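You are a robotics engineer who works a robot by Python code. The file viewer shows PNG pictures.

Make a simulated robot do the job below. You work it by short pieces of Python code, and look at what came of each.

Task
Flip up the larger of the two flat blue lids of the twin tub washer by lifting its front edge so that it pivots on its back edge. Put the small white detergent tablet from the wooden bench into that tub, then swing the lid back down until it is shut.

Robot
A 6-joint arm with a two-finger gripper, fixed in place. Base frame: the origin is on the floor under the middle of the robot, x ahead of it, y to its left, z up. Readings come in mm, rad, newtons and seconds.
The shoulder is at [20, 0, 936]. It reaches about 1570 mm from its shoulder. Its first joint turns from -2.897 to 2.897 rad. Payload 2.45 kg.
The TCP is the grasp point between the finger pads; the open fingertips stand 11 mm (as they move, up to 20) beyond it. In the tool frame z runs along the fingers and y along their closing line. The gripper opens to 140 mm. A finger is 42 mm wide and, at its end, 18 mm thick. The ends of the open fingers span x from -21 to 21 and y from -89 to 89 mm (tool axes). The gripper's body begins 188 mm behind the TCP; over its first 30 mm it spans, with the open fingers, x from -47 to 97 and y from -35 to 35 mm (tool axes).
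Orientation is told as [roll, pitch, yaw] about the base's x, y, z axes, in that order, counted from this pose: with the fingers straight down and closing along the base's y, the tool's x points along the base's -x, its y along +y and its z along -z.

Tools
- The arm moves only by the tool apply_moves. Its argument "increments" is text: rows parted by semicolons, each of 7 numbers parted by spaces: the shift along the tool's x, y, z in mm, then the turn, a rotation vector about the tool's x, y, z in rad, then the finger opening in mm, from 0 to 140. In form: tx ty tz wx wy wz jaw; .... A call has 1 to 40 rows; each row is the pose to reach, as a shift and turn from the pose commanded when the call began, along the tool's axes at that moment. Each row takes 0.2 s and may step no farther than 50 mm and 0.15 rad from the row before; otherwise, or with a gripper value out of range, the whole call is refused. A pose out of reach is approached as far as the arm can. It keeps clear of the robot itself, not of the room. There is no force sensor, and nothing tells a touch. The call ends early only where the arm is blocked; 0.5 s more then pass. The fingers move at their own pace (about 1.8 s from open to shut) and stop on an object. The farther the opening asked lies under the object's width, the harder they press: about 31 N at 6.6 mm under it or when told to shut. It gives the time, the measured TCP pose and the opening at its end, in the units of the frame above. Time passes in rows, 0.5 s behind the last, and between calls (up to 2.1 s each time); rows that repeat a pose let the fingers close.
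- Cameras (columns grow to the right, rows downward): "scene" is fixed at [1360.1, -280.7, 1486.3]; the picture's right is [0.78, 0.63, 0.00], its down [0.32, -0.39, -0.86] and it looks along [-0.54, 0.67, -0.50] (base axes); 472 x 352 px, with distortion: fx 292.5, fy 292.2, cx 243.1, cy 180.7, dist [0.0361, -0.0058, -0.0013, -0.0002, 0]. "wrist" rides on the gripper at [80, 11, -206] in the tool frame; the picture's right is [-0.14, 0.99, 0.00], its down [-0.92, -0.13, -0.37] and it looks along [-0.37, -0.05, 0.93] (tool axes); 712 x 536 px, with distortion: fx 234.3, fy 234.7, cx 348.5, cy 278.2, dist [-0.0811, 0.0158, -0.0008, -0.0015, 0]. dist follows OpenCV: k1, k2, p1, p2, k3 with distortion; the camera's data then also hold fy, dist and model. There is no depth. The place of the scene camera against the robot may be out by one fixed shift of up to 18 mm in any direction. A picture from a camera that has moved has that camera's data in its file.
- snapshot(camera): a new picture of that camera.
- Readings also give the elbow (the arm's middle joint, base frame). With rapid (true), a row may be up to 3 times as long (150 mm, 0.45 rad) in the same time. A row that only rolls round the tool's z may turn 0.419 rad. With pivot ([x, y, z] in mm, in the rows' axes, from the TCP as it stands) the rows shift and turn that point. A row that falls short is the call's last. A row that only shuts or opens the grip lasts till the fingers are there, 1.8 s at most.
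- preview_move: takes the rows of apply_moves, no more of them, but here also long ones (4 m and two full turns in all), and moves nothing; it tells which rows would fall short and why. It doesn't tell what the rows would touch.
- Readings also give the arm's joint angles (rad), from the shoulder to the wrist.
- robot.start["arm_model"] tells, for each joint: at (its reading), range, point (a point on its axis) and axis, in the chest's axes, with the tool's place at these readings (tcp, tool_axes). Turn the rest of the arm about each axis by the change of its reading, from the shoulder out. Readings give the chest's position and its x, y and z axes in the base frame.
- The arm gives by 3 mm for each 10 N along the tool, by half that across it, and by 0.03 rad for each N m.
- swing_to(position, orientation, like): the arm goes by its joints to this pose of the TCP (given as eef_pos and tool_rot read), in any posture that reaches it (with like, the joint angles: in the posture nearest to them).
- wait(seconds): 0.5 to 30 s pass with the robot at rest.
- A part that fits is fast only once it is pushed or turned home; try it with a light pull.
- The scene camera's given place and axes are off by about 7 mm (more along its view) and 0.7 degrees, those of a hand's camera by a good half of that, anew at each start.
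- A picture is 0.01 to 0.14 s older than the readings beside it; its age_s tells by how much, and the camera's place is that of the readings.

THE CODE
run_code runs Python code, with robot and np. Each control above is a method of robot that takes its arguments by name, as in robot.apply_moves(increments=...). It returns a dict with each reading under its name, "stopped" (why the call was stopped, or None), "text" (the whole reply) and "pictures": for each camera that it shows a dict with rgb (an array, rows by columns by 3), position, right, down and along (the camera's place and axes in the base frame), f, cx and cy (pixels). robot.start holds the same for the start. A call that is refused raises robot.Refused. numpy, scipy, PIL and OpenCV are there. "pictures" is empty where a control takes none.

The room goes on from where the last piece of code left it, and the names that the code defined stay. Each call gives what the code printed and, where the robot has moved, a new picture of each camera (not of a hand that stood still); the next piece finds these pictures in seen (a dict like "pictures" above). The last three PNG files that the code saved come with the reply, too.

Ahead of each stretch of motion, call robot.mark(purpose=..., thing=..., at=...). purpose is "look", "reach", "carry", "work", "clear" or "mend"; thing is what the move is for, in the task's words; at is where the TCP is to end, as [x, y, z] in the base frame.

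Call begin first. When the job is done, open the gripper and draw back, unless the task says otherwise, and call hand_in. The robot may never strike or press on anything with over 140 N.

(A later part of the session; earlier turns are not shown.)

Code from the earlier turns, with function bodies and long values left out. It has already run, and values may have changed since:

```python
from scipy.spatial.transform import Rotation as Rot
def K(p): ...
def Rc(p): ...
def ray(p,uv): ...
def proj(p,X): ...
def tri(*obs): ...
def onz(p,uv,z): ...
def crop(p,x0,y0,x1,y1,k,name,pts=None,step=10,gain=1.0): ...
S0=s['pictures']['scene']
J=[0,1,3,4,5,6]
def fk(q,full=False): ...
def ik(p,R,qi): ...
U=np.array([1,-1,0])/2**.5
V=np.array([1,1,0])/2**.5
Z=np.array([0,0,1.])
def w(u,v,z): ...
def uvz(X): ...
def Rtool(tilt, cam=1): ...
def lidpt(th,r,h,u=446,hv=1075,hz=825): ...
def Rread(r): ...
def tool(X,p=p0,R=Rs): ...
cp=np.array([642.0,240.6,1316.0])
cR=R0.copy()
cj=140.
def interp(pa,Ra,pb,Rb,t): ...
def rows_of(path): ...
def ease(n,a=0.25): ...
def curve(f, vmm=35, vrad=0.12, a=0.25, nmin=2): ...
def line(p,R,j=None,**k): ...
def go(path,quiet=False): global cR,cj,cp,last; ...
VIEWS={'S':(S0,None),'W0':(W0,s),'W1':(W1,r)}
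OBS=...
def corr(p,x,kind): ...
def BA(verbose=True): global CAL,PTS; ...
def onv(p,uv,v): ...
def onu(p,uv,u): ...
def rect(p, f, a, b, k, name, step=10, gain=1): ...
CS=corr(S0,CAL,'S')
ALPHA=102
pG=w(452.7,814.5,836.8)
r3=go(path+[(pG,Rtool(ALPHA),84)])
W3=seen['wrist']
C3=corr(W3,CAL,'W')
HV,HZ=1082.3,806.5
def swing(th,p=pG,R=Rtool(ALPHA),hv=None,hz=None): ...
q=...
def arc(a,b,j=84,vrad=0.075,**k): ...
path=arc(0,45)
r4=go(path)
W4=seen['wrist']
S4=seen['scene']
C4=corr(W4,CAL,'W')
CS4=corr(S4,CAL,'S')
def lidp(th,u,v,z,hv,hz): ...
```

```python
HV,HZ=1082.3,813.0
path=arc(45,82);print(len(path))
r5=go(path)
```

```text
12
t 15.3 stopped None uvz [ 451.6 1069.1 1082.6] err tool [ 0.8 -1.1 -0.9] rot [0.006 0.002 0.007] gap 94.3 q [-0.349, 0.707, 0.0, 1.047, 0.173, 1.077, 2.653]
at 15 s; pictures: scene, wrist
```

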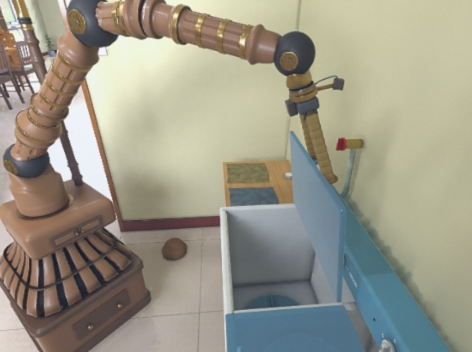

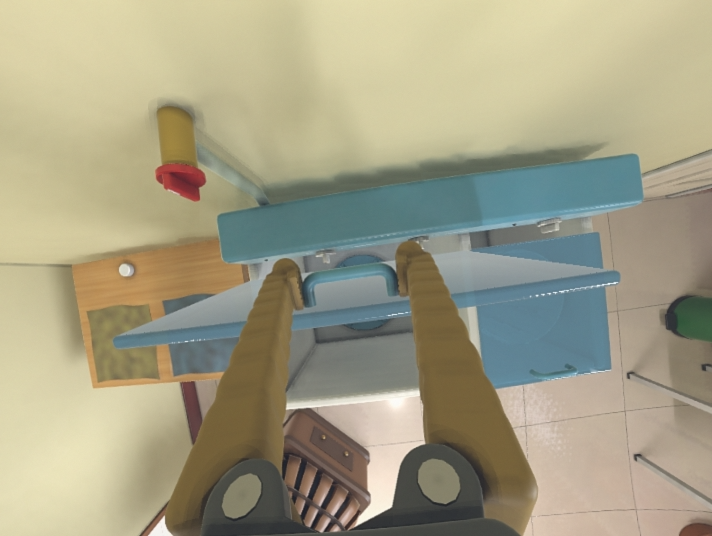

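```python
W5=seen['wrist'];S5=seen['scene'];C5=corr(W5,CAL,'W');CS5=corr(S5,CAL,'S')
crop(W5,265,230,440,335,7,'a.png',proj(C5,[lidp(82,u,805,813,1082.3,813) for u in(412.6,492.7)]))
crop(S5,270,60,385,320,4,'b.png',proj(CS5,[lidp(82,u,v,z,1082.3,813) for u in(218.5,688.5) for v in(780,1082.3) for z in(813,801)]))
print('knob front',onz(C5,(326.3,263.5),855)@V, 'console front top',onz(C5,(300,255),898)@V)
print('tap base',uvz(tri((C5,(174,110)),(C4,(237,98)),(CS,(362,143.5)))[0]),'tap tip',uvz(tri((C5,(183,194)),(C4,(228,117)))[0]))
print('tab',proj(C5,PTS['tab']),proj(C4,PTS['tab']))
q=np.array(r5['joint angles'])[J]
def swing2(th,ex):
    p,R=swing(th);c=swing(th,w(452.7,805,825))[0];Q=Rot.from_rotvec(U*np.radians(ex)).as_matrix()
    return c+Q@(p-c),Q@R
for th,ex in((90,0),(94,2),(95,2.5),(96,3),(97,3.5)):
    p,R=swing2(th,ex);q,e=ik(p,R,q);print(th,uvz(p).round(1),uvz(R[:,2]),q,round(e,1))
crop(W5,105,250,150,290,20,'c.png',proj(C5,PTS['tab']))
```

```text
knob front 1092.9545178836372 console front top 1112.148416073409
tap base [ 300.505 1257.069 1089.585] tap tip [ 304.966 1168.2   1093.171]
tab [[123.479 269.368]] [[136.512 303.226]]
90 [ 452.7 1106.1 1080.8] [-0.     0.208 -0.978] [-0.381  0.867  0.716  0.084  1.367  2.728] 0.0
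94 [ 452.7 1125.1 1078.9] [-0.     0.174 -0.985] [-0.392  0.953  0.538  0.067  1.49   2.748] 0.0
95 [ 452.7 1129.8 1078.2] [-0.     0.165 -0.986] [-0.394  0.981  0.479  0.063  1.528  2.752] 0.0
96 [ 452.7 1134.5 1077.4] [-0.     0.156 -0.988] [-0.397  1.015  0.408  0.059  1.574  2.757] 0.0
97 [ 452.7 1139.2 1076.6] [ 0.     0.148 -0.989] [-0.399  1.061  0.308  0.056  1.635  2.763] 0.0
at 15 s; pictures: a.png, b.png, c.png
```

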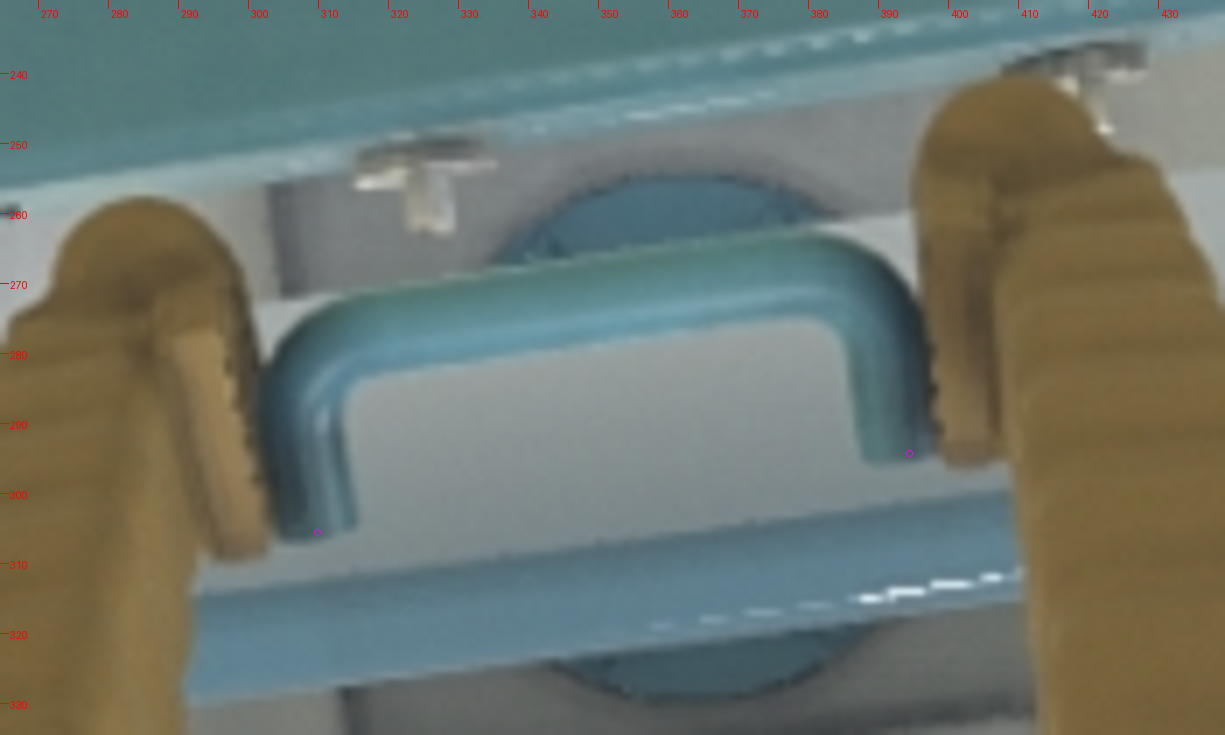

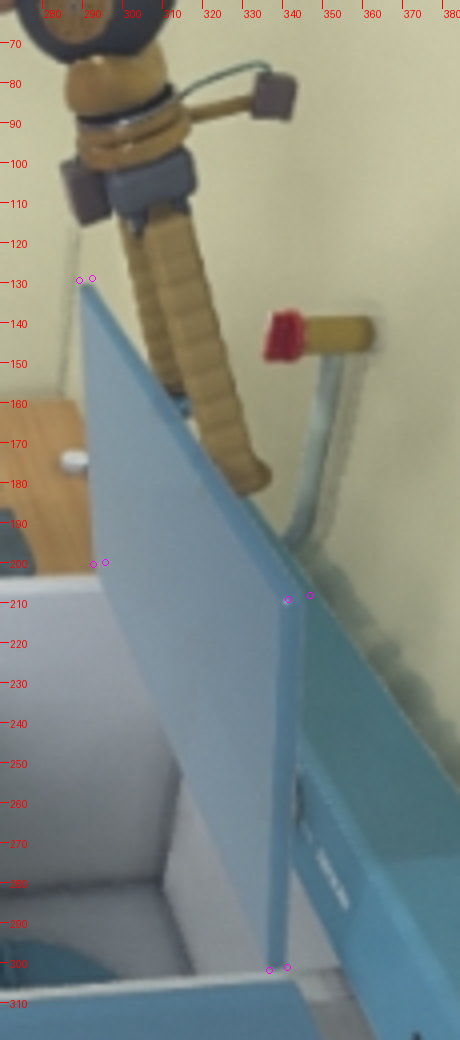

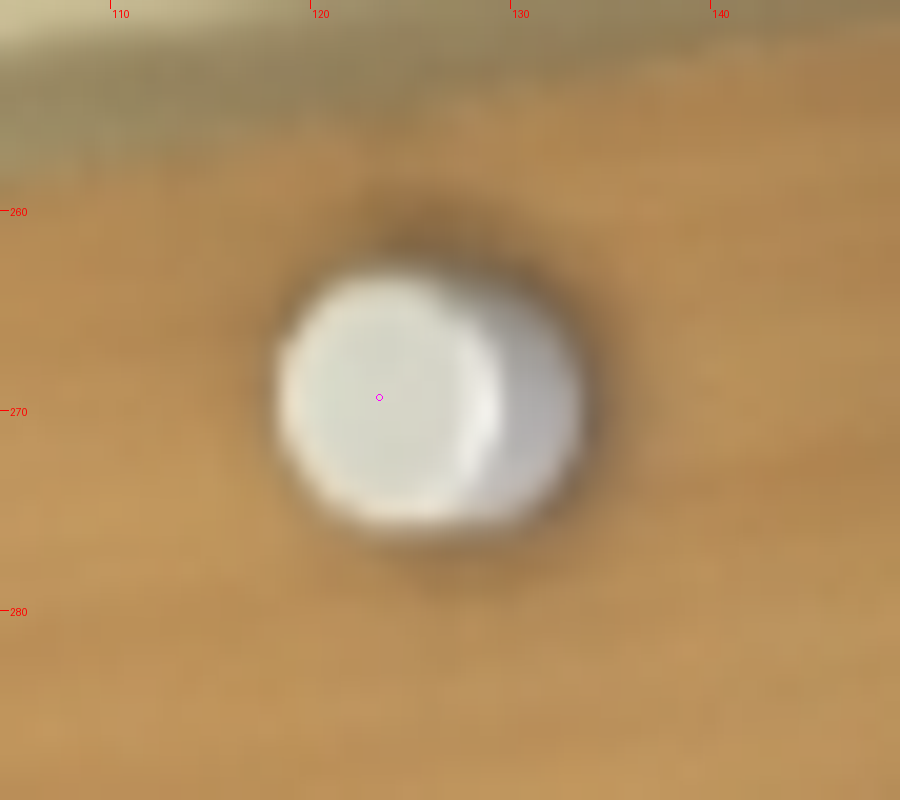

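```python
cur=(82,0)
for nxt in((87,0),(91,1),(95.5,2.8)):
    path=curve(lambda t:(*swing2(cur[0]+(nxt[0]-cur[0])*t,cur[1]+(nxt[1]-cur[1])*t),84),vrad=0.04,a=0.01)
    r6=go(path);cur=nxt
    e=cR.T@(np.array(r6['eef_pos'])-cp)
    if e[0]<-1.5 or r6['stopped']:break
print(cur)
```

```text
t 16.3 stopped None uvz [ 451.1 1091.5 1083.3] err tool [-0.1 -1.6 -1.7] rot [0.004 0.    0.006] gap 94.3 q [-0.37, 0.798, 0.0, 0.855, 0.115, 1.253, 2.707]
t 17.2 stopped None uvz [ 450.8 1110.7 1082.5] err tool [ 0.1 -1.9 -2. ] rot [ 0.004 -0.007  0.007] gap 94.3 q [-0.384, 0.885, 0.0, 0.675, 0.084, 1.396, 2.737]
t 18.2 stopped stopped in row 2: the arm was blocked; the commanded pose is now the measured one uvz [ 452.3 1124.8 1084.5] err tool [-6.2 -0.4 -7.8] rot [-0.002  0.01   0.003] gap 92.3 q [-0.393, 0.956, 0.0, 0.52, 0.065, 1.504, 2.754]
time: 18.2
eef_pos: [1115.2, 475.5, 1084.5]
tool_rot: [0.002, 0.172, -2.359]
finger_gap: 92.3
joint angles: [-0.393, 0.956, 0.0, 0.52, 0.065, 1.504, 2.754]
elbow: [574.3, 229.4, 1302.3]
joints allow a turn about the tool's z of: [0.175, -5.76]
chest position: [-0.6, -0.0, 935.6]
chest axes: [[1.0, 0.0, -0.0002], [0.0, 1.0, -0.0001], [0.0002, 0.0001, 1.0]]
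stopped in row 2: the arm was blocked; the commanded pose is now the measured one
(95.5, 2.8)
at 18 s; pictures: scene, wrist
```

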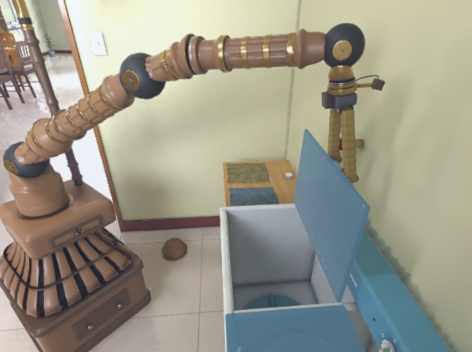

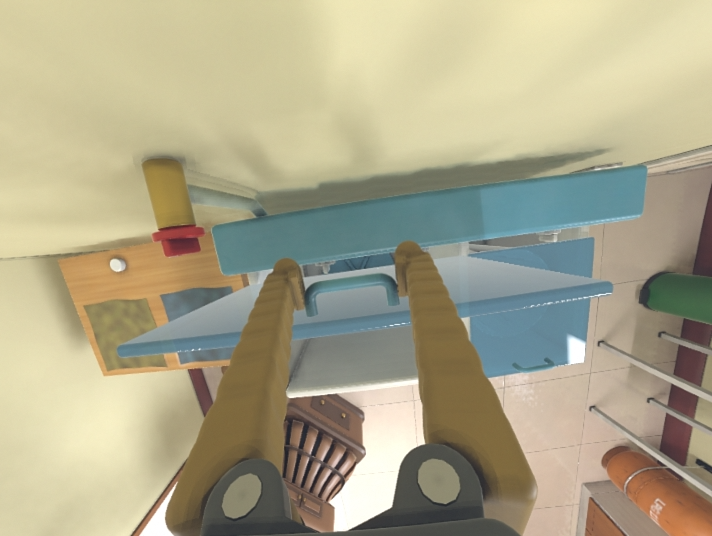

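```python
W6=seen['wrist'];S6=seen['scene'];C6=corr(W6,CAL,'W');CS6=corr(S6,CAL,'S')
cp=np.array(r6['eef_pos']);cR=Rread(r6)
crop(W6,265,230,440,345,7,'a.png',proj(C6,[lidp(t,u,805,813,1082.3,813) for u in(412.6,492.7) for t in(90,92,94)]))
crop(S6,280,90,390,320,5,'b.png',proj(CS6,[lidp(t,u,780,z,1082.3,813) for u in(218.5,688.5) for t in(90,92,94) for z in(813,)]))
crop(W6,95,190,290,390,5,'c.png',proj(C6,[lidp(t,u,780,z,1082.3,813) for u in(218.5,688.5) for t in(90,92,94) for z in(813,)]))
for u in(412.6,492.7):print(tool(lidp(91,u,805,825,1082.3,813),cp,cR))
```

```text
[-24.439 -39.644  -9.956]
[-24.217  40.455  -9.757]
at 18 s; pictures: a.png, b.png, c.png
```

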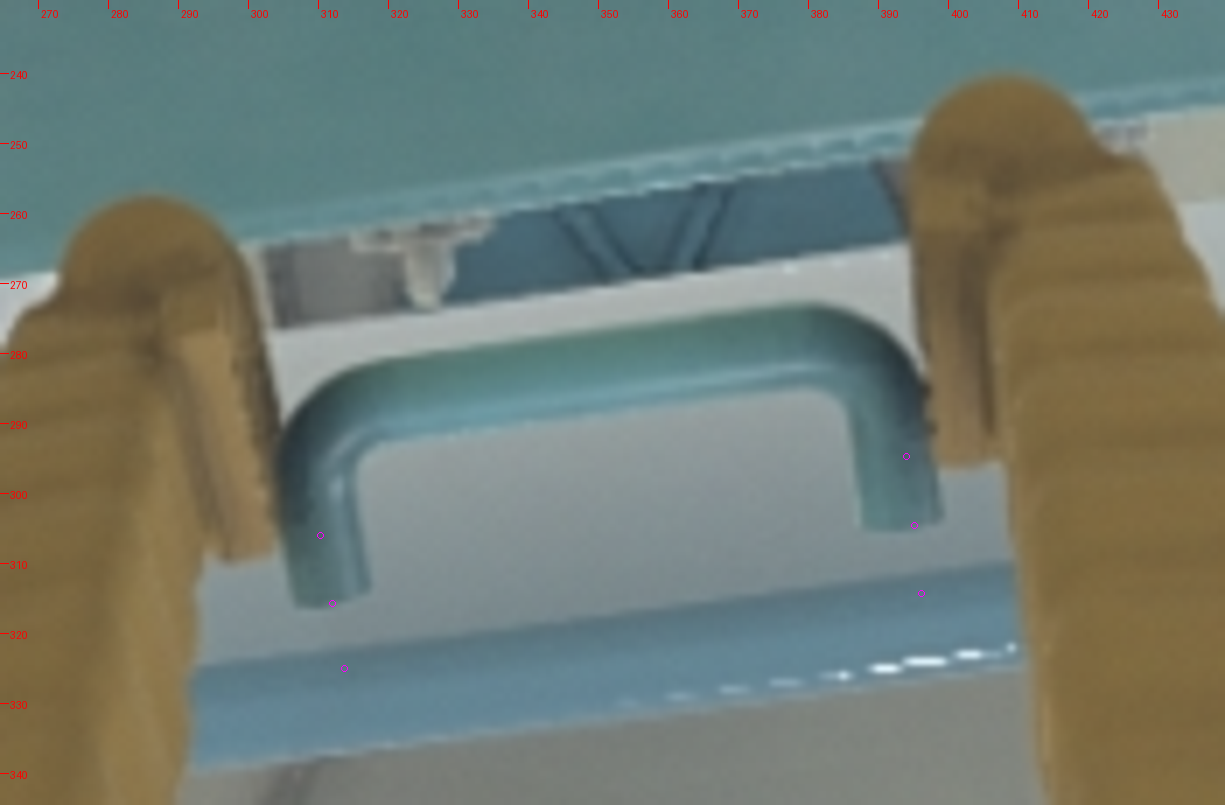

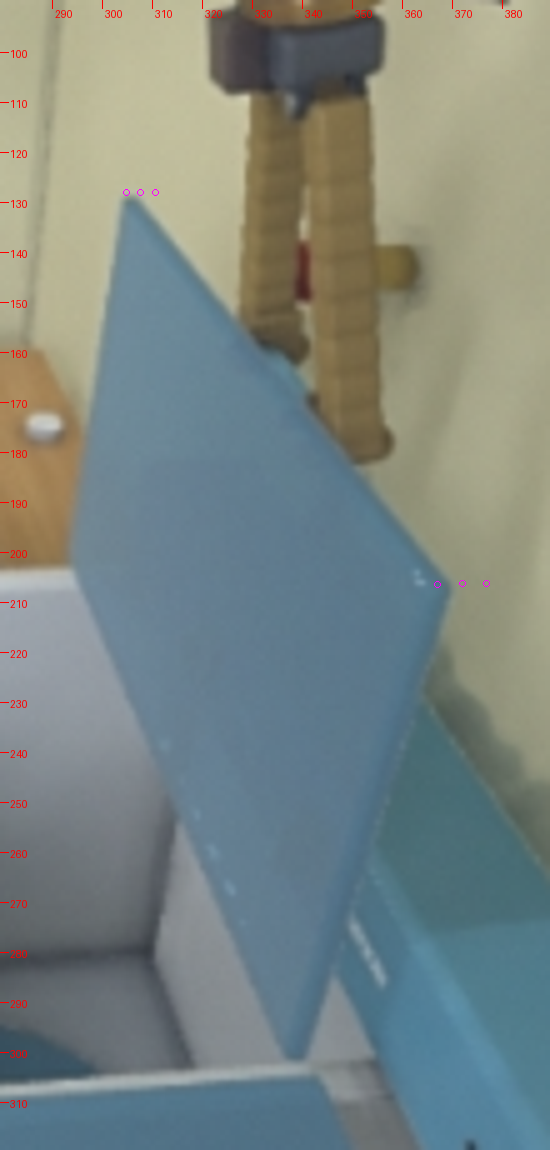

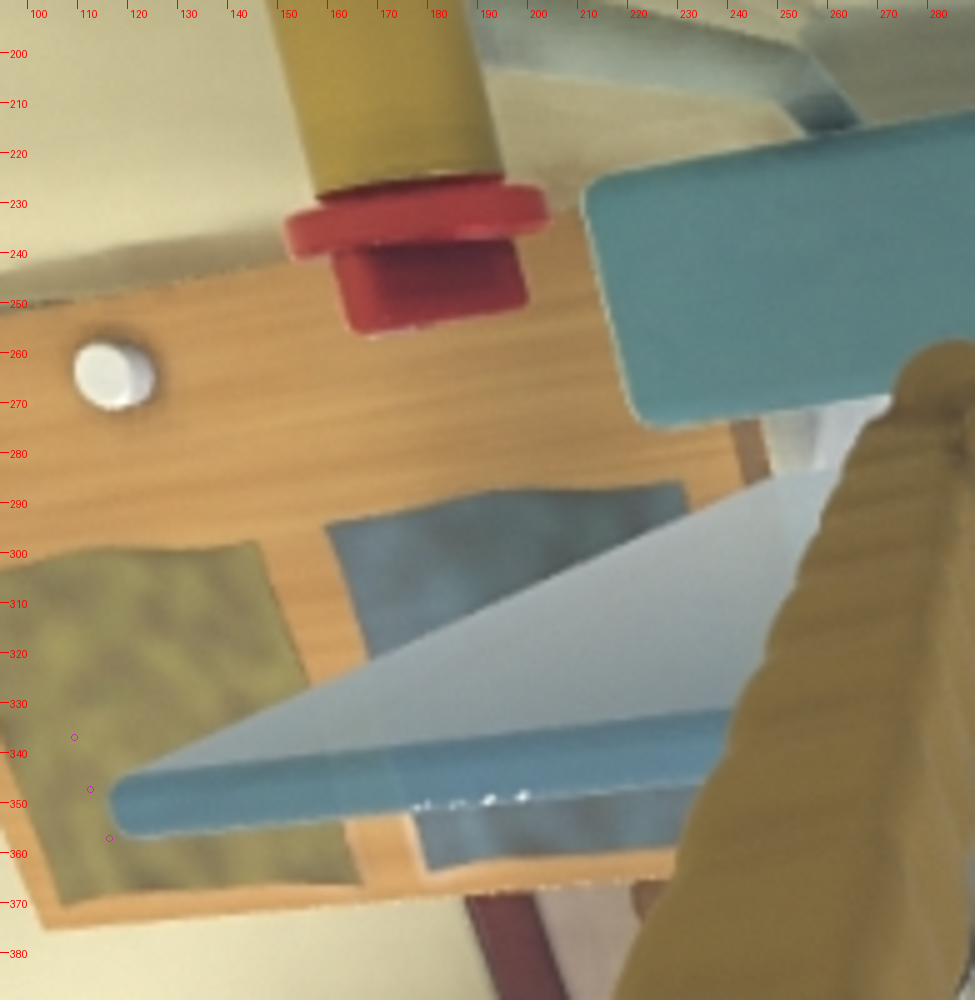

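```python
robot.mark(purpose='clear',thing='larger blue lid',at=[float(x) for x in w(440,1112,1150)])
r7=go([(cp.copy(),cR.copy(),122)])
```

```text
t 19.2 stopped None uvz [ 451.7 1124.9 1084. ] err tool [-0.  -0.6  0.5] rot [-0.     0.002  0.   ] gap 121.6 q [-0.393, 0.956, 0.0, 0.52, 0.065, 1.503, 2.754]
at 19 s; pictures: scene, wrist
```

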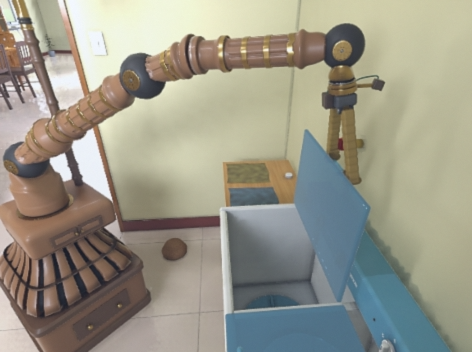

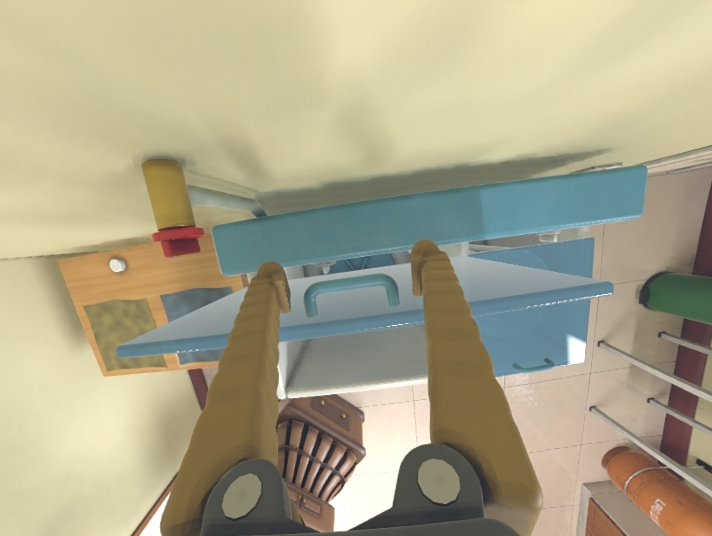

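```python
W7=seen['wrist'];S7=seen['scene']
print(np.abs(W7['rgb'][335:360,115:230].astype(int)-W6['rgb'][335:360,115:230]).mean())
crop(W4,280,300,560,460,4,'a.png')
crop(S7,210,190,360,352,6,'b.png')
crop(W4,120,285,160,325,20,'c.png',proj(C4,PTS['tab']))
```

```text
4.846840579710145
at 19 s; pictures: a.png, b.png, c.png
```

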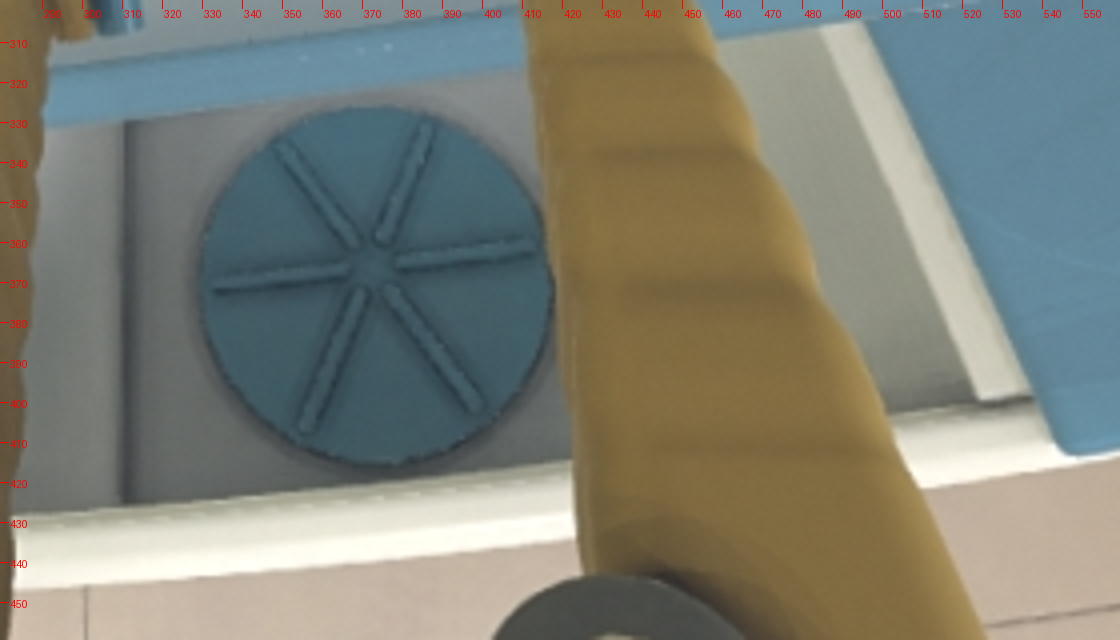

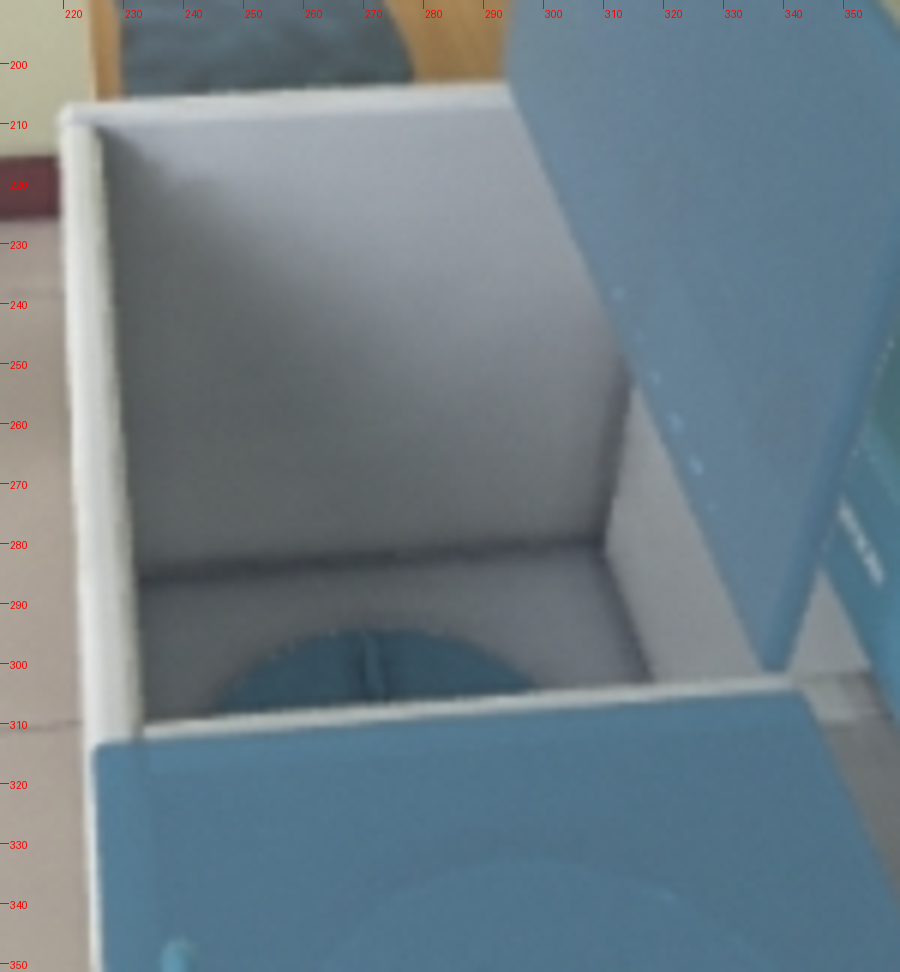

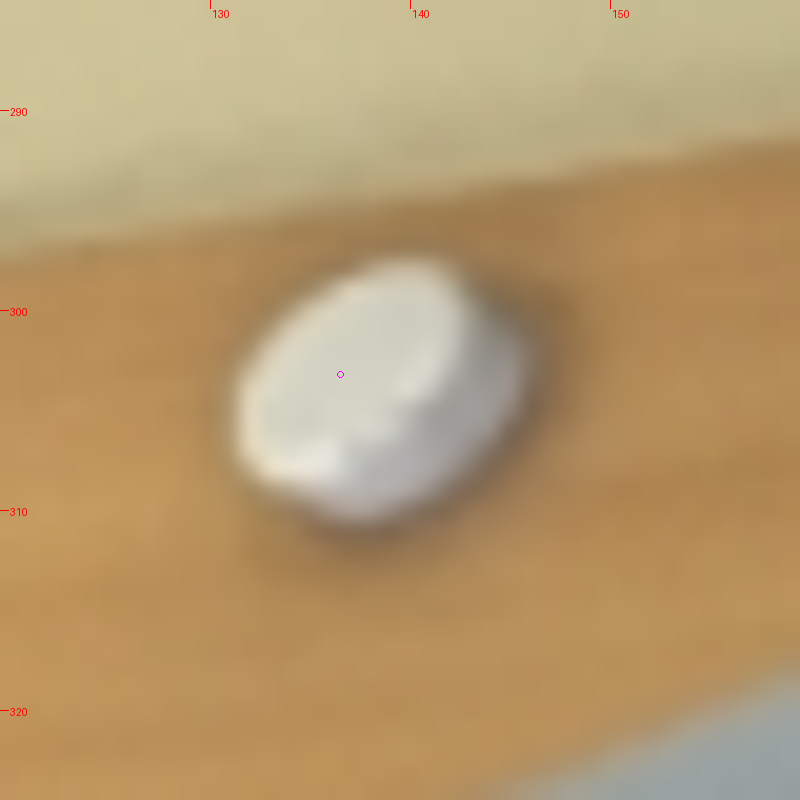

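```python
VIEWS['W4']=(W4,r4);VIEWS['W5']=(W5,r5)
OBS['tab']['W4']=(137,303);OBS['tab']['W5']=(124,269.5)
OBS['dot1']['W4']=(270.3,252.3)
OBS['ribL']={'S':(270.2,294.8),'W4':(333,372)}
BA(False);print(CAL)
for n in('tab','ribL','bBL','g3','postL','postR','lidBL'):print(n,uvz(PTS[n]))
C4=corr(W4,CAL,'W');CS=corr(S0,CAL,'S');C5=corr(W5,CAL,'W')
zf=PTS['ribL'][2]
print('hub',uvz(onz(C4,(372.5,366),zf)),'disc edges',[uvz(onz(C4,a,zf-8)).round() for a in((329,370),(417.5,368),(372,326),(375,415.5))])
print('floor corner',onu(CS,(310,280),243), onu(CS,(233,286),243),'rim',uvz(onz(CS,(226,210),800)),uvz(onz(CS,(233,310),800)))
print('tab dia',np.linalg.norm(onz(C5,(124,263.2),666)-onz(C5,(124,275.8),666)))
def Ryaw(az,tilt_ax=None,tilt=0):
    x=np.array([np.cos(np.radians(az)),np.sin(np.radians(az)),0]);z=-Z;R=np.array([x,np.cross(z,x),z]).T
    return R if tilt_ax is None else Rot.from_rotvec(tilt_ax*np.radians(tilt)).as_matrix()@R
q=np.array(r7['joint angles'])[J]
for az in(135,180,225):
    print(az,ik(w(-257.6,1176.3,669),Ryaw(az),q),ik(w(-257.6,1176.3,800),Ryaw(az),q))
```

```text
[10.163 15.358  6.251 -0.003 -0.005 -0.014  0.664  2.508 -1.232  0.
  0.     0.005]
tab [-257.213 1175.597  666.076]
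ribL [322.552 979.951 387.802]
bBL [-475.881 1222.495  649.003]
g3 [-205.84  1061.011  649.195]
postL [412.609 805.022 813.369]
postR [492.602 804.502 813.708]
lidBL [ 219.064 1082.072  813.114]
hub [458.202 983.052 387.802] disc edges [array([308., 989., 380.]), array([606., 960., 380.]), array([ 476., 1130.,  380.]), array([446., 834., 380.])]
floor corner [ 243.    1187.862  370.232] [243.    825.014 366.187] rim [244.313 801.224 800.   ] [679.852 799.711 800.   ]
tab dia 38.93424771824738
135 (array([-1.015,  1.186,  0.777, -0.   ,  1.179,  1.801]), np.float64(8.537836080989967e-13)) (array([-1.015,  1.109,  0.704, -0.   ,  1.329,  1.801]), np.float64(6.122901181067141e-13))
180 (array([-1.015,  1.186,  0.777, -0.   ,  1.179,  1.015]), np.float64(6.239985637712514e-12)) (array([-1.015,  1.109,  0.704,  0.   ,  1.329,  1.015]), np.float64(1.4964198312607557e-11))
225 (array([-1.063,  1.517,  0.035,  2.862, -1.714,  3.002]), np.float64(153.6067900221616)) (array([-1.064,  1.41 ,  0.035,  2.862, -1.8  ,  3.002]), np.float64(144.59023396888156))
at 19 s; pictures: none, as the robot has not moved
```

```python
from scipy.interpolate import PchipInterpolator
def spline(wps,**k):
    wps=[(cp.copy(),cR.copy(),cj)]+wps;A=cR.copy()
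    Y=np.array([np.r_[uvz(p),Rot.from_matrix(R@A.T).as_rotvec(),j] for p,R,j in wps])
    d=np.maximum(np.linalg.norm(np.diff(Y[:,:3],axis=0),axis=1),300*np.linalg.norm(np.diff(Y[:,3:6],axis=0),axis=1))
    t=np.r_[0,np.cumsum(d)]/d.sum();f=PchipInterpolator(t,Y)
    def g(x):
        y=f(min(x,1));return w(*y[:3]),Rot.from_rotvec(y[3:6]).as_matrix()@A,float(y[6])
    return curve(g,**k)
def show(path,q,every=1):
    for i,(p,R,j) in enumerate(path):
        q,e=ik(p,R,q);_,_,pts=fk(q,True)
        body=np.array([uvz(p+R@np.array(a)) for a in[(x,y,z) for x in(-47,100) for y in(-35,35) for z in(-188,-230)]])
        tips=np.array([uvz(p+R@np.array(a)) for a in[(x,y*(j/2+20),18) for x in(-21,21) for y in(-1,1)]])
        if i%every==0 or i==len(path)-1:print(i,uvz(p).round(),'j%.0f'%j,q.round(2),'e%.1f'%e,'bodyv%.0f'%body[:,1].max(),'tip u%.0f..%.0f v%.0f..%.0f z%.0f'%(tips[:,0].min(),tips[:,0].max(),tips[:,1].min(),tips[:,1].max(),tips[:,2].min()),'wrist',uvz(pts[4]).round())
    return q
TAB=PTS['tab'].copy();tu,tv,_=uvz(TAB)
path=spline([(w(450,1124,1150),Rtool(14),122),(w(380,1105,1185),Ryaw(52,U,14),115),(w(110,1100,1160),Ryaw(88,U,9),95),(w(-170,1150,940),Ryaw(127,U,2),78),(w(tu,tv,760),Ryaw(135),74)],vmm=46,vrad=0.12,a=0.18)
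print(len(path));show(path,np.array(r7['joint angles'])[J])
print(robot.preview_move(increments=rows_of(path))['text'])
```

```text
31
0 [ 452. 1125. 1089.] j122 [-0.39  0.95  0.52  0.07  1.51  2.75] e0.0 bodyv1190 tip u371..533 v1107..1149 z1067 wrist [ 452. 1068. 1404.]
1 [ 452. 1125. 1101.] j122 [-0.39  0.95  0.51  0.07  1.5   2.75] e0.0 bodyv1187 tip u371..533 v1107..1149 z1080 wrist [ 452. 1063. 1415.]
2 [ 452. 1125. 1121.] j122 [-0.39  0.93  0.51  0.09  1.5   2.75] e0.0 bodyv1182 tip u371..533 v1108..1149 z1098 wrist [ 452. 1056. 1433.]
3 [ 451. 1124. 1143.] j122 [-0.39  0.92  0.49  0.09  1.51  2.75] e0.0 bodyv1177 tip u370..532 v1108..1149 z1120 wrist [ 451. 1048. 1454.]
4 [ 441. 1121. 1163.] j121 [-0.39  0.9   0.5   0.09  1.51  2.74] e0.0 bodyv1172 tip u361..522 v1104..1147 z1140 wrist [ 440. 1042. 1473.]
5 [ 403. 1109. 1181.] j117 [-0.42  0.83  0.61  0.09  1.47  2.7 ] e0.0 bodyv1162 tip u323..483 v1087..1140 z1157 wrist [ 402. 1030. 1491.]
6 [ 365. 1104. 1185.] j114 [-0.45  0.79  0.69  0.08  1.44  2.65] e0.0 bodyv1161 tip u286..444 v1077..1140 z1160 wrist [ 365. 1028. 1496.]
7 [ 327. 1103. 1184.] j111 [-0.49  0.76  0.74  0.07  1.42  2.61] e0.0 bodyv1163 tip u249..405 v1070..1144 z1158 wrist [ 328. 1030. 1495.]
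8 [ 288. 1102. 1181.] j108 [-0.52  0.74  0.78  0.06  1.41  2.55] e0.0 bodyv1165 tip u211..364 v1064..1148 z1155 wrist [ 290. 1033. 1494.]
9 [ 248. 1101. 1178.] j105 [-0.56  0.73  0.82  0.05  1.4   2.5 ] e0.0 bodyv1166 tip u173..322 v1057..1152 z1151 wrist [ 249. 1036. 1491.]
10 [ 208. 1101. 1174.] j102 [-0.6   0.71  0.84  0.04  1.4   2.44] e0.0 bodyv1168 tip u136..280 v1052..1156 z1146 wrist [ 209. 1040. 1488.]
11 [ 169. 1100. 1169.] j99 [-0.64  0.71  0.86  0.03  1.4   2.38] e0.0 bodyv1168 tip u100..238 v1047..1159 z1141 wrist [ 169. 1044. 1484.]
12 [ 132. 1100. 1164.] j96 [-0.67  0.7   0.88  0.02  1.4   2.33] e0.0 bodyv1167 tip u66..198 v1044..1162 z1136 wrist [ 132. 1048. 1479.]
13 [  97. 1100. 1157.] j94 [-0.71  0.7   0.89  0.01  1.39  2.28] e0.0 bodyv1166 tip u35..160 v1042..1164 z1130 wrist [  97. 1051. 1474.]
14 [  64. 1102. 1146.] j92 [-0.74  0.71  0.9   0.01  1.39  2.23] e0.0 bodyv1166 tip u5..122 v1041..1168 z1119 wrist [  64. 1057. 1463.]
15 [  30. 1106. 1130.] j90 [-0.77  0.72  0.9   0.    1.39  2.18] e0.0 bodyv1168 tip u-25..85 v1044..1172 z1104 wrist [  31. 1065. 1447.]
16 [  -3. 1111. 1109.] j88 [-0.8   0.74  0.9   0.    1.38  2.12] e0.0 bodyv1170 tip u-54..47 v1048..1178 z1083 wrist [  -2. 1075. 1427.]
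17 [ -36. 1117. 1084.] j86 [-0.83  0.77  0.9  -0.    1.38  2.07] e0.0 bodyv1174 tip u-82..11 v1053..1184 z1060 wrist [ -35. 1086. 1403.]
18 [ -67. 1124. 1057.] j84 [-0.86  0.8   0.89 -0.    1.37  2.02] e0.0 bodyv1177 tip u-109..-24 v1060..1190 z1034 wrist [ -66. 1097. 1376.]
19 [ -96. 1131. 1028.] j82 [-0.88  0.83  0.87 -0.01  1.37  1.97] e0.0 bodyv1181 tip u-134..-58 v1068..1197 z1006 wrist [ -95. 1109. 1347.]
20 [-123. 1138.  998.] j80 [-0.91  0.86  0.86 -0.01  1.36  1.93] e0.0 bodyv1185 tip u-158..-89 v1076..1202 z977 wrist [-123. 1120. 1318.]
21 [-148. 1144.  969.] j79 [-0.93  0.9   0.84 -0.01  1.36  1.9 ] e0.0 bodyv1189 tip u-180..-117 v1083..1208 z948 wrist [-148. 1130. 1288.]
22 [-170. 1150.  939.] j78 [-0.95  0.93  0.83 -0.01  1.35  1.87] e0.0 bodyv1192 tip u-199..-141 v1089..1212 z919 wrist [-170. 1139. 1259.]
23 [-190. 1155.  910.] j77 [-0.96  0.96  0.81 -0.    1.34  1.85] e0.0 bodyv1195 tip u-217..-164 v1095..1216 z890 wrist [-190. 1146. 1229.]
24 [-209. 1160.  877.] j76 [-0.98  1.    0.8  -0.    1.32  1.83] e0.0 bodyv1198 tip u-234..-184 v1101..1220 z858 wrist [-209. 1154. 1197.]
25 [-226. 1165.  843.] j75 [-0.99  1.04  0.78 -0.    1.31  1.82] e0.0 bodyv1202 tip u-249..-202 v1107..1224 z824 wrist [-226. 1161. 1163.]
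26 [-238. 1169.  814.] j75 [-1.    1.07  0.77 -0.    1.3   1.81] e0.0 bodyv1205 tip u-260..-216 v1111..1227 z795 wrist [-238. 1166. 1134.]
27 [-247. 1172.  791.] j74 [-1.01  1.09  0.76 -0.    1.29  1.8 ] e0.0 bodyv1207 tip u-269..-225 v1114..1229 z772 wrist [-247. 1170. 1111.]
28 [-253. 1174.  774.] j74 [-1.01  1.11  0.75 -0.    1.28  1.8 ] e0.0 bodyv1209 tip u-274..-232 v1117..1231 z756 wrist [-253. 1173. 1094.]
29 [-256. 1175.  763.] j74 [-1.01  1.12  0.74 -0.    1.28  1.8 ] e0.0 bodyv1210 tip u-277..-235 v1118..1232 z745 wrist [-256. 1175. 1083.]
30 [-257. 1176.  760.] j74 [-1.01  1.13  0.74 -0.    1.28  1.8 ] e0.0 bodyv1211 tip u-278..-236 v1119..1233 z742 wrist [-257. 1176. 1080.]
every row is in reach
at 19 s; pictures: scene, wrist
```

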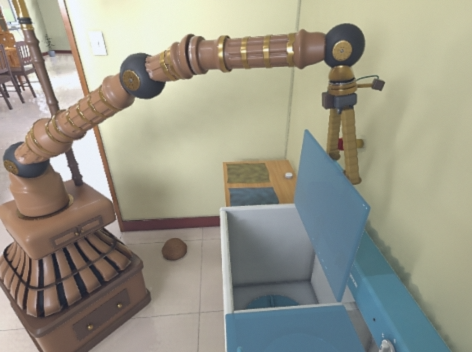

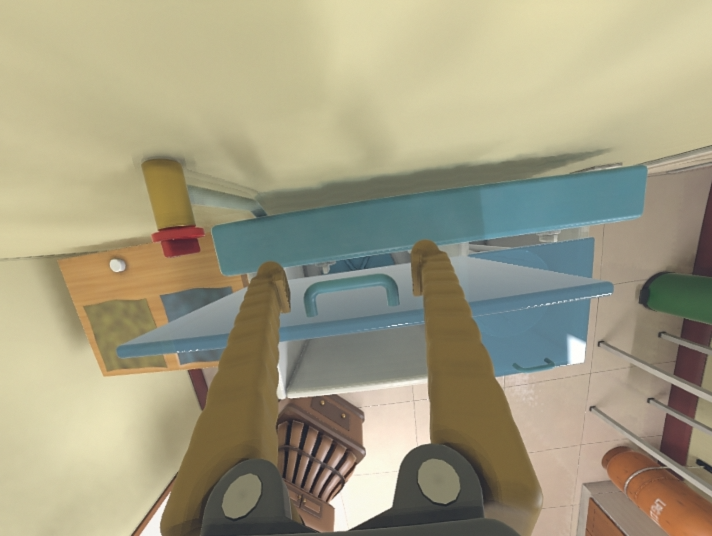

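```python
path=spline([(w(450,1124,1150),Rtool(14),122),(w(380,1105,1185),Ryaw(52,U,14),115),(w(110,1100,1160),Ryaw(88,U,9),92),(w(-170,1148,940),Ryaw(127,U,2),72),(w(tu,tv-1,735),Ryaw(135),66)],vmm=46,vrad=0.12,a=0.18)
robot.mark(purpose='reach',thing='small white detergent tablet',at=[float(x) for x in w(tu,tv,670)])
r8=go(path)
```

```text
t 26.2 stopped None uvz [-257.7 1176.5  733.6] err tool [0.5 1.9 1.4] rot [-0.004  0.002  0.006] gap 66.0 q [-1.016, 1.14, 0.0, 0.756, 0.0, 1.243, 1.805]
at 26 s; pictures: scene, wrist
```

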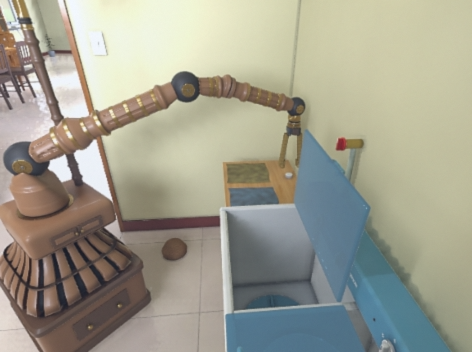

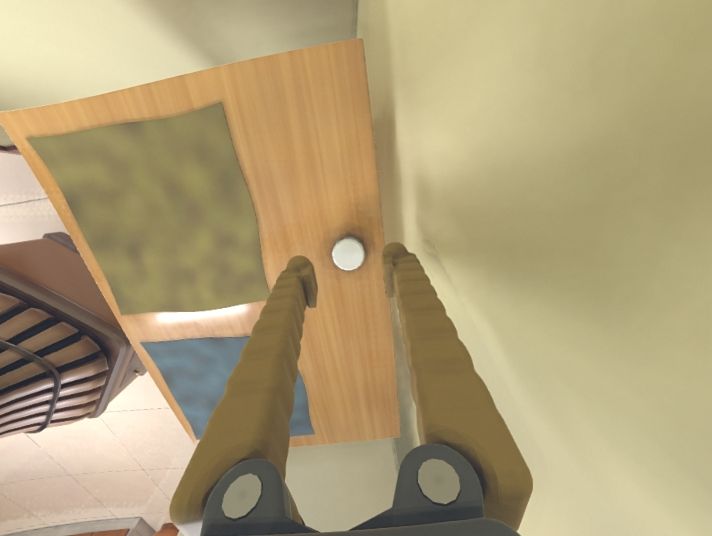

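```python
W8=seen['wrist'];C8=corr(W8,CAL,'W')
ang=np.linspace(0,2*np.pi,16,endpoint=False)
crop(W8,315,220,385,290,13,'a.png',proj(C8,[w(tu+19.5*np.cos(a),tv+19.5*np.sin(a),666) for a in ang]))
print(proj(C8,[PTS[n] for n in('tab','bBL','g2','g3','g4','b1','b2')]))
crop(W8,200,25,380,125,6,'b.png',proj(C8,[PTS[n] for n in('bBL','g2')]))
crop(W8,100,285,290,355,6,'c.png',proj(C8,[PTS[n] for n in('g3','g4','b1','b2')]))
```

```text
[[347.759 256.7  ]
 [361.538  40.171]
 [223.333 100.097]
 [272.136 300.11 ]
 [122.348 314.826]
 [140.832 342.501]
 [284.793 330.212]]
at 26 s; pictures: a.png, b.png, c.png
```

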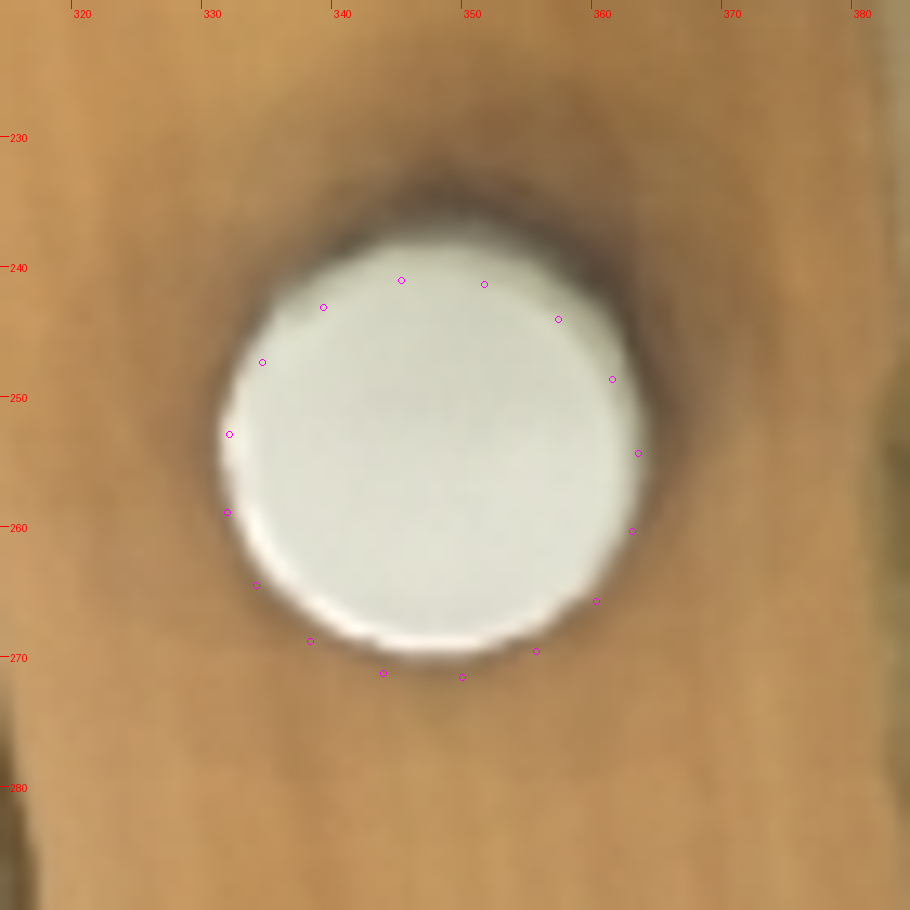

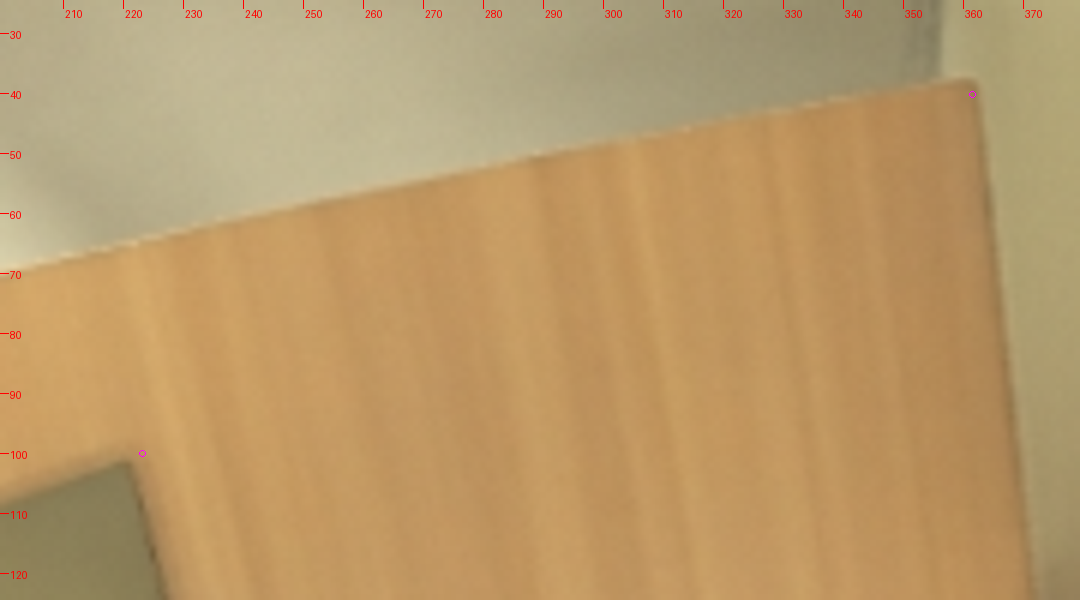

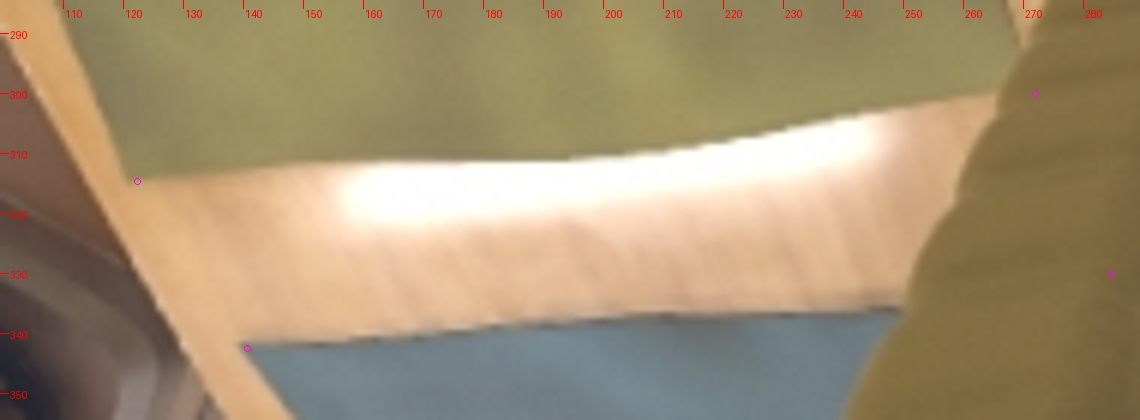

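```python
VIEWS['W8']=(W8,r8)
for n,uv in {'tab':(347.9,254.4),'bBL':(362.3,37),'g2':(221.4,101),'g4':(120.3,314.6),'b1':(139.6,341.7)}.items():OBS[n]['W8']=uv
BA()
C8=corr(W8,CAL,'W')
zt=PTS['tab'][2];print(uvz(onz(C8,(347.9,254.4),zt)),np.linalg.norm(onz(C8,(331.4,254.6),zt)-onz(C8,(364.4,254.2),zt)))
```

```text
cal [10.496 16.708  5.955 -0.002 -0.006 -0.014  0.971  3.738 -1.454  0.002
 -0.     0.005] cost 45.72807578994316
dot2 [ 769.6 1117.3  853.7] {'S': [-0.2, 0.3], 'W0': [0.4, -0.0], 'W1': [0.0, -0.1]}
dot1 [ 280.7 1118.7  853.5] {'S': [0.1, 0.1], 'W1': [-0.0, 0.1], 'W2': [-0.2, -0.3], 'W4': [0.1, 0.0]}
lidBL [ 218.6 1082.4  812.7] {'S': [0.1, 0.0], 'W1': [-0.1, 0.0]}
lidBR [ 688.4 1081.3  812.3] {'S': [0.3, -0.4], 'W0': [-0.5, -0.5], 'W1': [0.3, -0.1]}
lidFL [218.5 779.5 812.8] {'S': [0.1, 0.0], 'W0': [0.3, 0.8], 'W1': [-0.4, 0.2]}
lidFR [687.6 779.  812.2] {'S': [-0.1, -0.4], 'W0': [-0.2, 0.6]}
tab [-259.  1176.3  665.3] {'S': [0.3, 0.0], 'W0': [0.2, -0.0], 'W1': [-0.2, 0.2], 'W2': [0.1, 0.2], 'W4': [-0.2, 0.3], 'W5': [-0.1, -0.2], 'W8': [0.1, 0.1]}
postL [412.7 804.9 812.8] {'W0': [0.4, 0.3], 'W1': [-0.8, -0.0], 'W2': [0.3, -0.1]}
postR [492.7 804.4 813.1] {'W0': [0.6, -0.1], 'W1': [-0.6, 0.2], 'S': [0.6, 0.1], 'W2': [0.2, -0.1]}
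bFL [-476.4  807.7  649.7] {'S': [0.1, 0.0], 'W0': [-0.1, 0.0], 'W1': [-0.0, -0.5]}
bBL [-478.  1223.7  649.6] {'S': [0.3, -0.3], 'W0': [0.6, -0.2], 'W1': [0.1, 0.1], 'W8': [-0.1, 0.1]}
g1 [-452.4  825.3  649.8] {'S': [-0.9, -0.4], 'W0': [0.1, 0.1], 'W1': [0.1, 0.1]}
g2 [-445.7 1066.1  650.1] {'S': [-0.2, -0.4], 'W0': [-0.5, 0.0], 'W1': [-0.1, 0.0], 'W8': [0.1, -0.1]}
g3 [-206.  1060.4  650. ] {'S': [0.4, 0.3], 'W0': [-0.1, -0.4], 'W1': [0.1, 0.1]}
g4 [-214.3  820.   650.3] {'S': [-0.5, 0.4], 'W0': [-0.0, -0.4], 'W1': [-0.2, -0.4], 'W8': [0.5, 0.0]}
b1 [-162.9  825.6  649.7] {'S': [-0.2, 0.0], 'W0': [0.2, -0.1], 'W1': [-0.3, -0.2], 'W8': [0.2, 0.2]}
b2 [-154.8 1065.5  649.9] {'S': [0.0, -0.2], 'W0': [0.1, 0.2], 'W1': [-0.2, 0.2]}
b4 [ 75.5 821.  649.7] {'W0': [-0.1, 0.1], 'W1': [-0.1, -0.2]}
conBR [ 979.4 1201.6  898.4] {'W0': [0.5, -0.0], 'W1': [-0.0, 0.3]}
conBL [ 218.1 1207.3  897.9] {'S': [0.2, -0.2], 'W0': [-0.3, 0.1], 'W1': [-0.1, -0.3]}
tile [-502.4  641.6   -0. ] {'W0': [0.1, 0.3], 'W1': [-0.2, -0.2], 'S': [0.0, 0.3]}
ribL [322.6 980.1 388.6] {'S': [-0.6, 0.1], 'W4': [-0.1, -0.4]}
[-259.202 1176.242  665.318] 40.2813870554858
at 26 s; pictures: none, as the robot has not moved
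```

```python
pT=w(-258.8,1174.6,672.5)
path=line(pT,Ryaw(135),58,vmm=18)
r9=go(path+[(pT,Ryaw(135),33.5)])
W9=seen['wrist'] if False else r9['pictures']['wrist'] if r9['pictures'] else robot.snapshot(camera='wrist')['pictures']['wrist']
crop(W9,290,225,410,325,9,'a.png')
```

```text
t 28.6 stopped None uvz [-258.9 1177.5  671.4] err tool [0.1 2.9 1.1] rot [-0.006 -0.002  0.005] gap 38.4 q [-1.018, 1.182, 0.0, 0.778, -0.003, 1.176, 1.806]
at 29 s; pictures: scene, wrist, a.png
```

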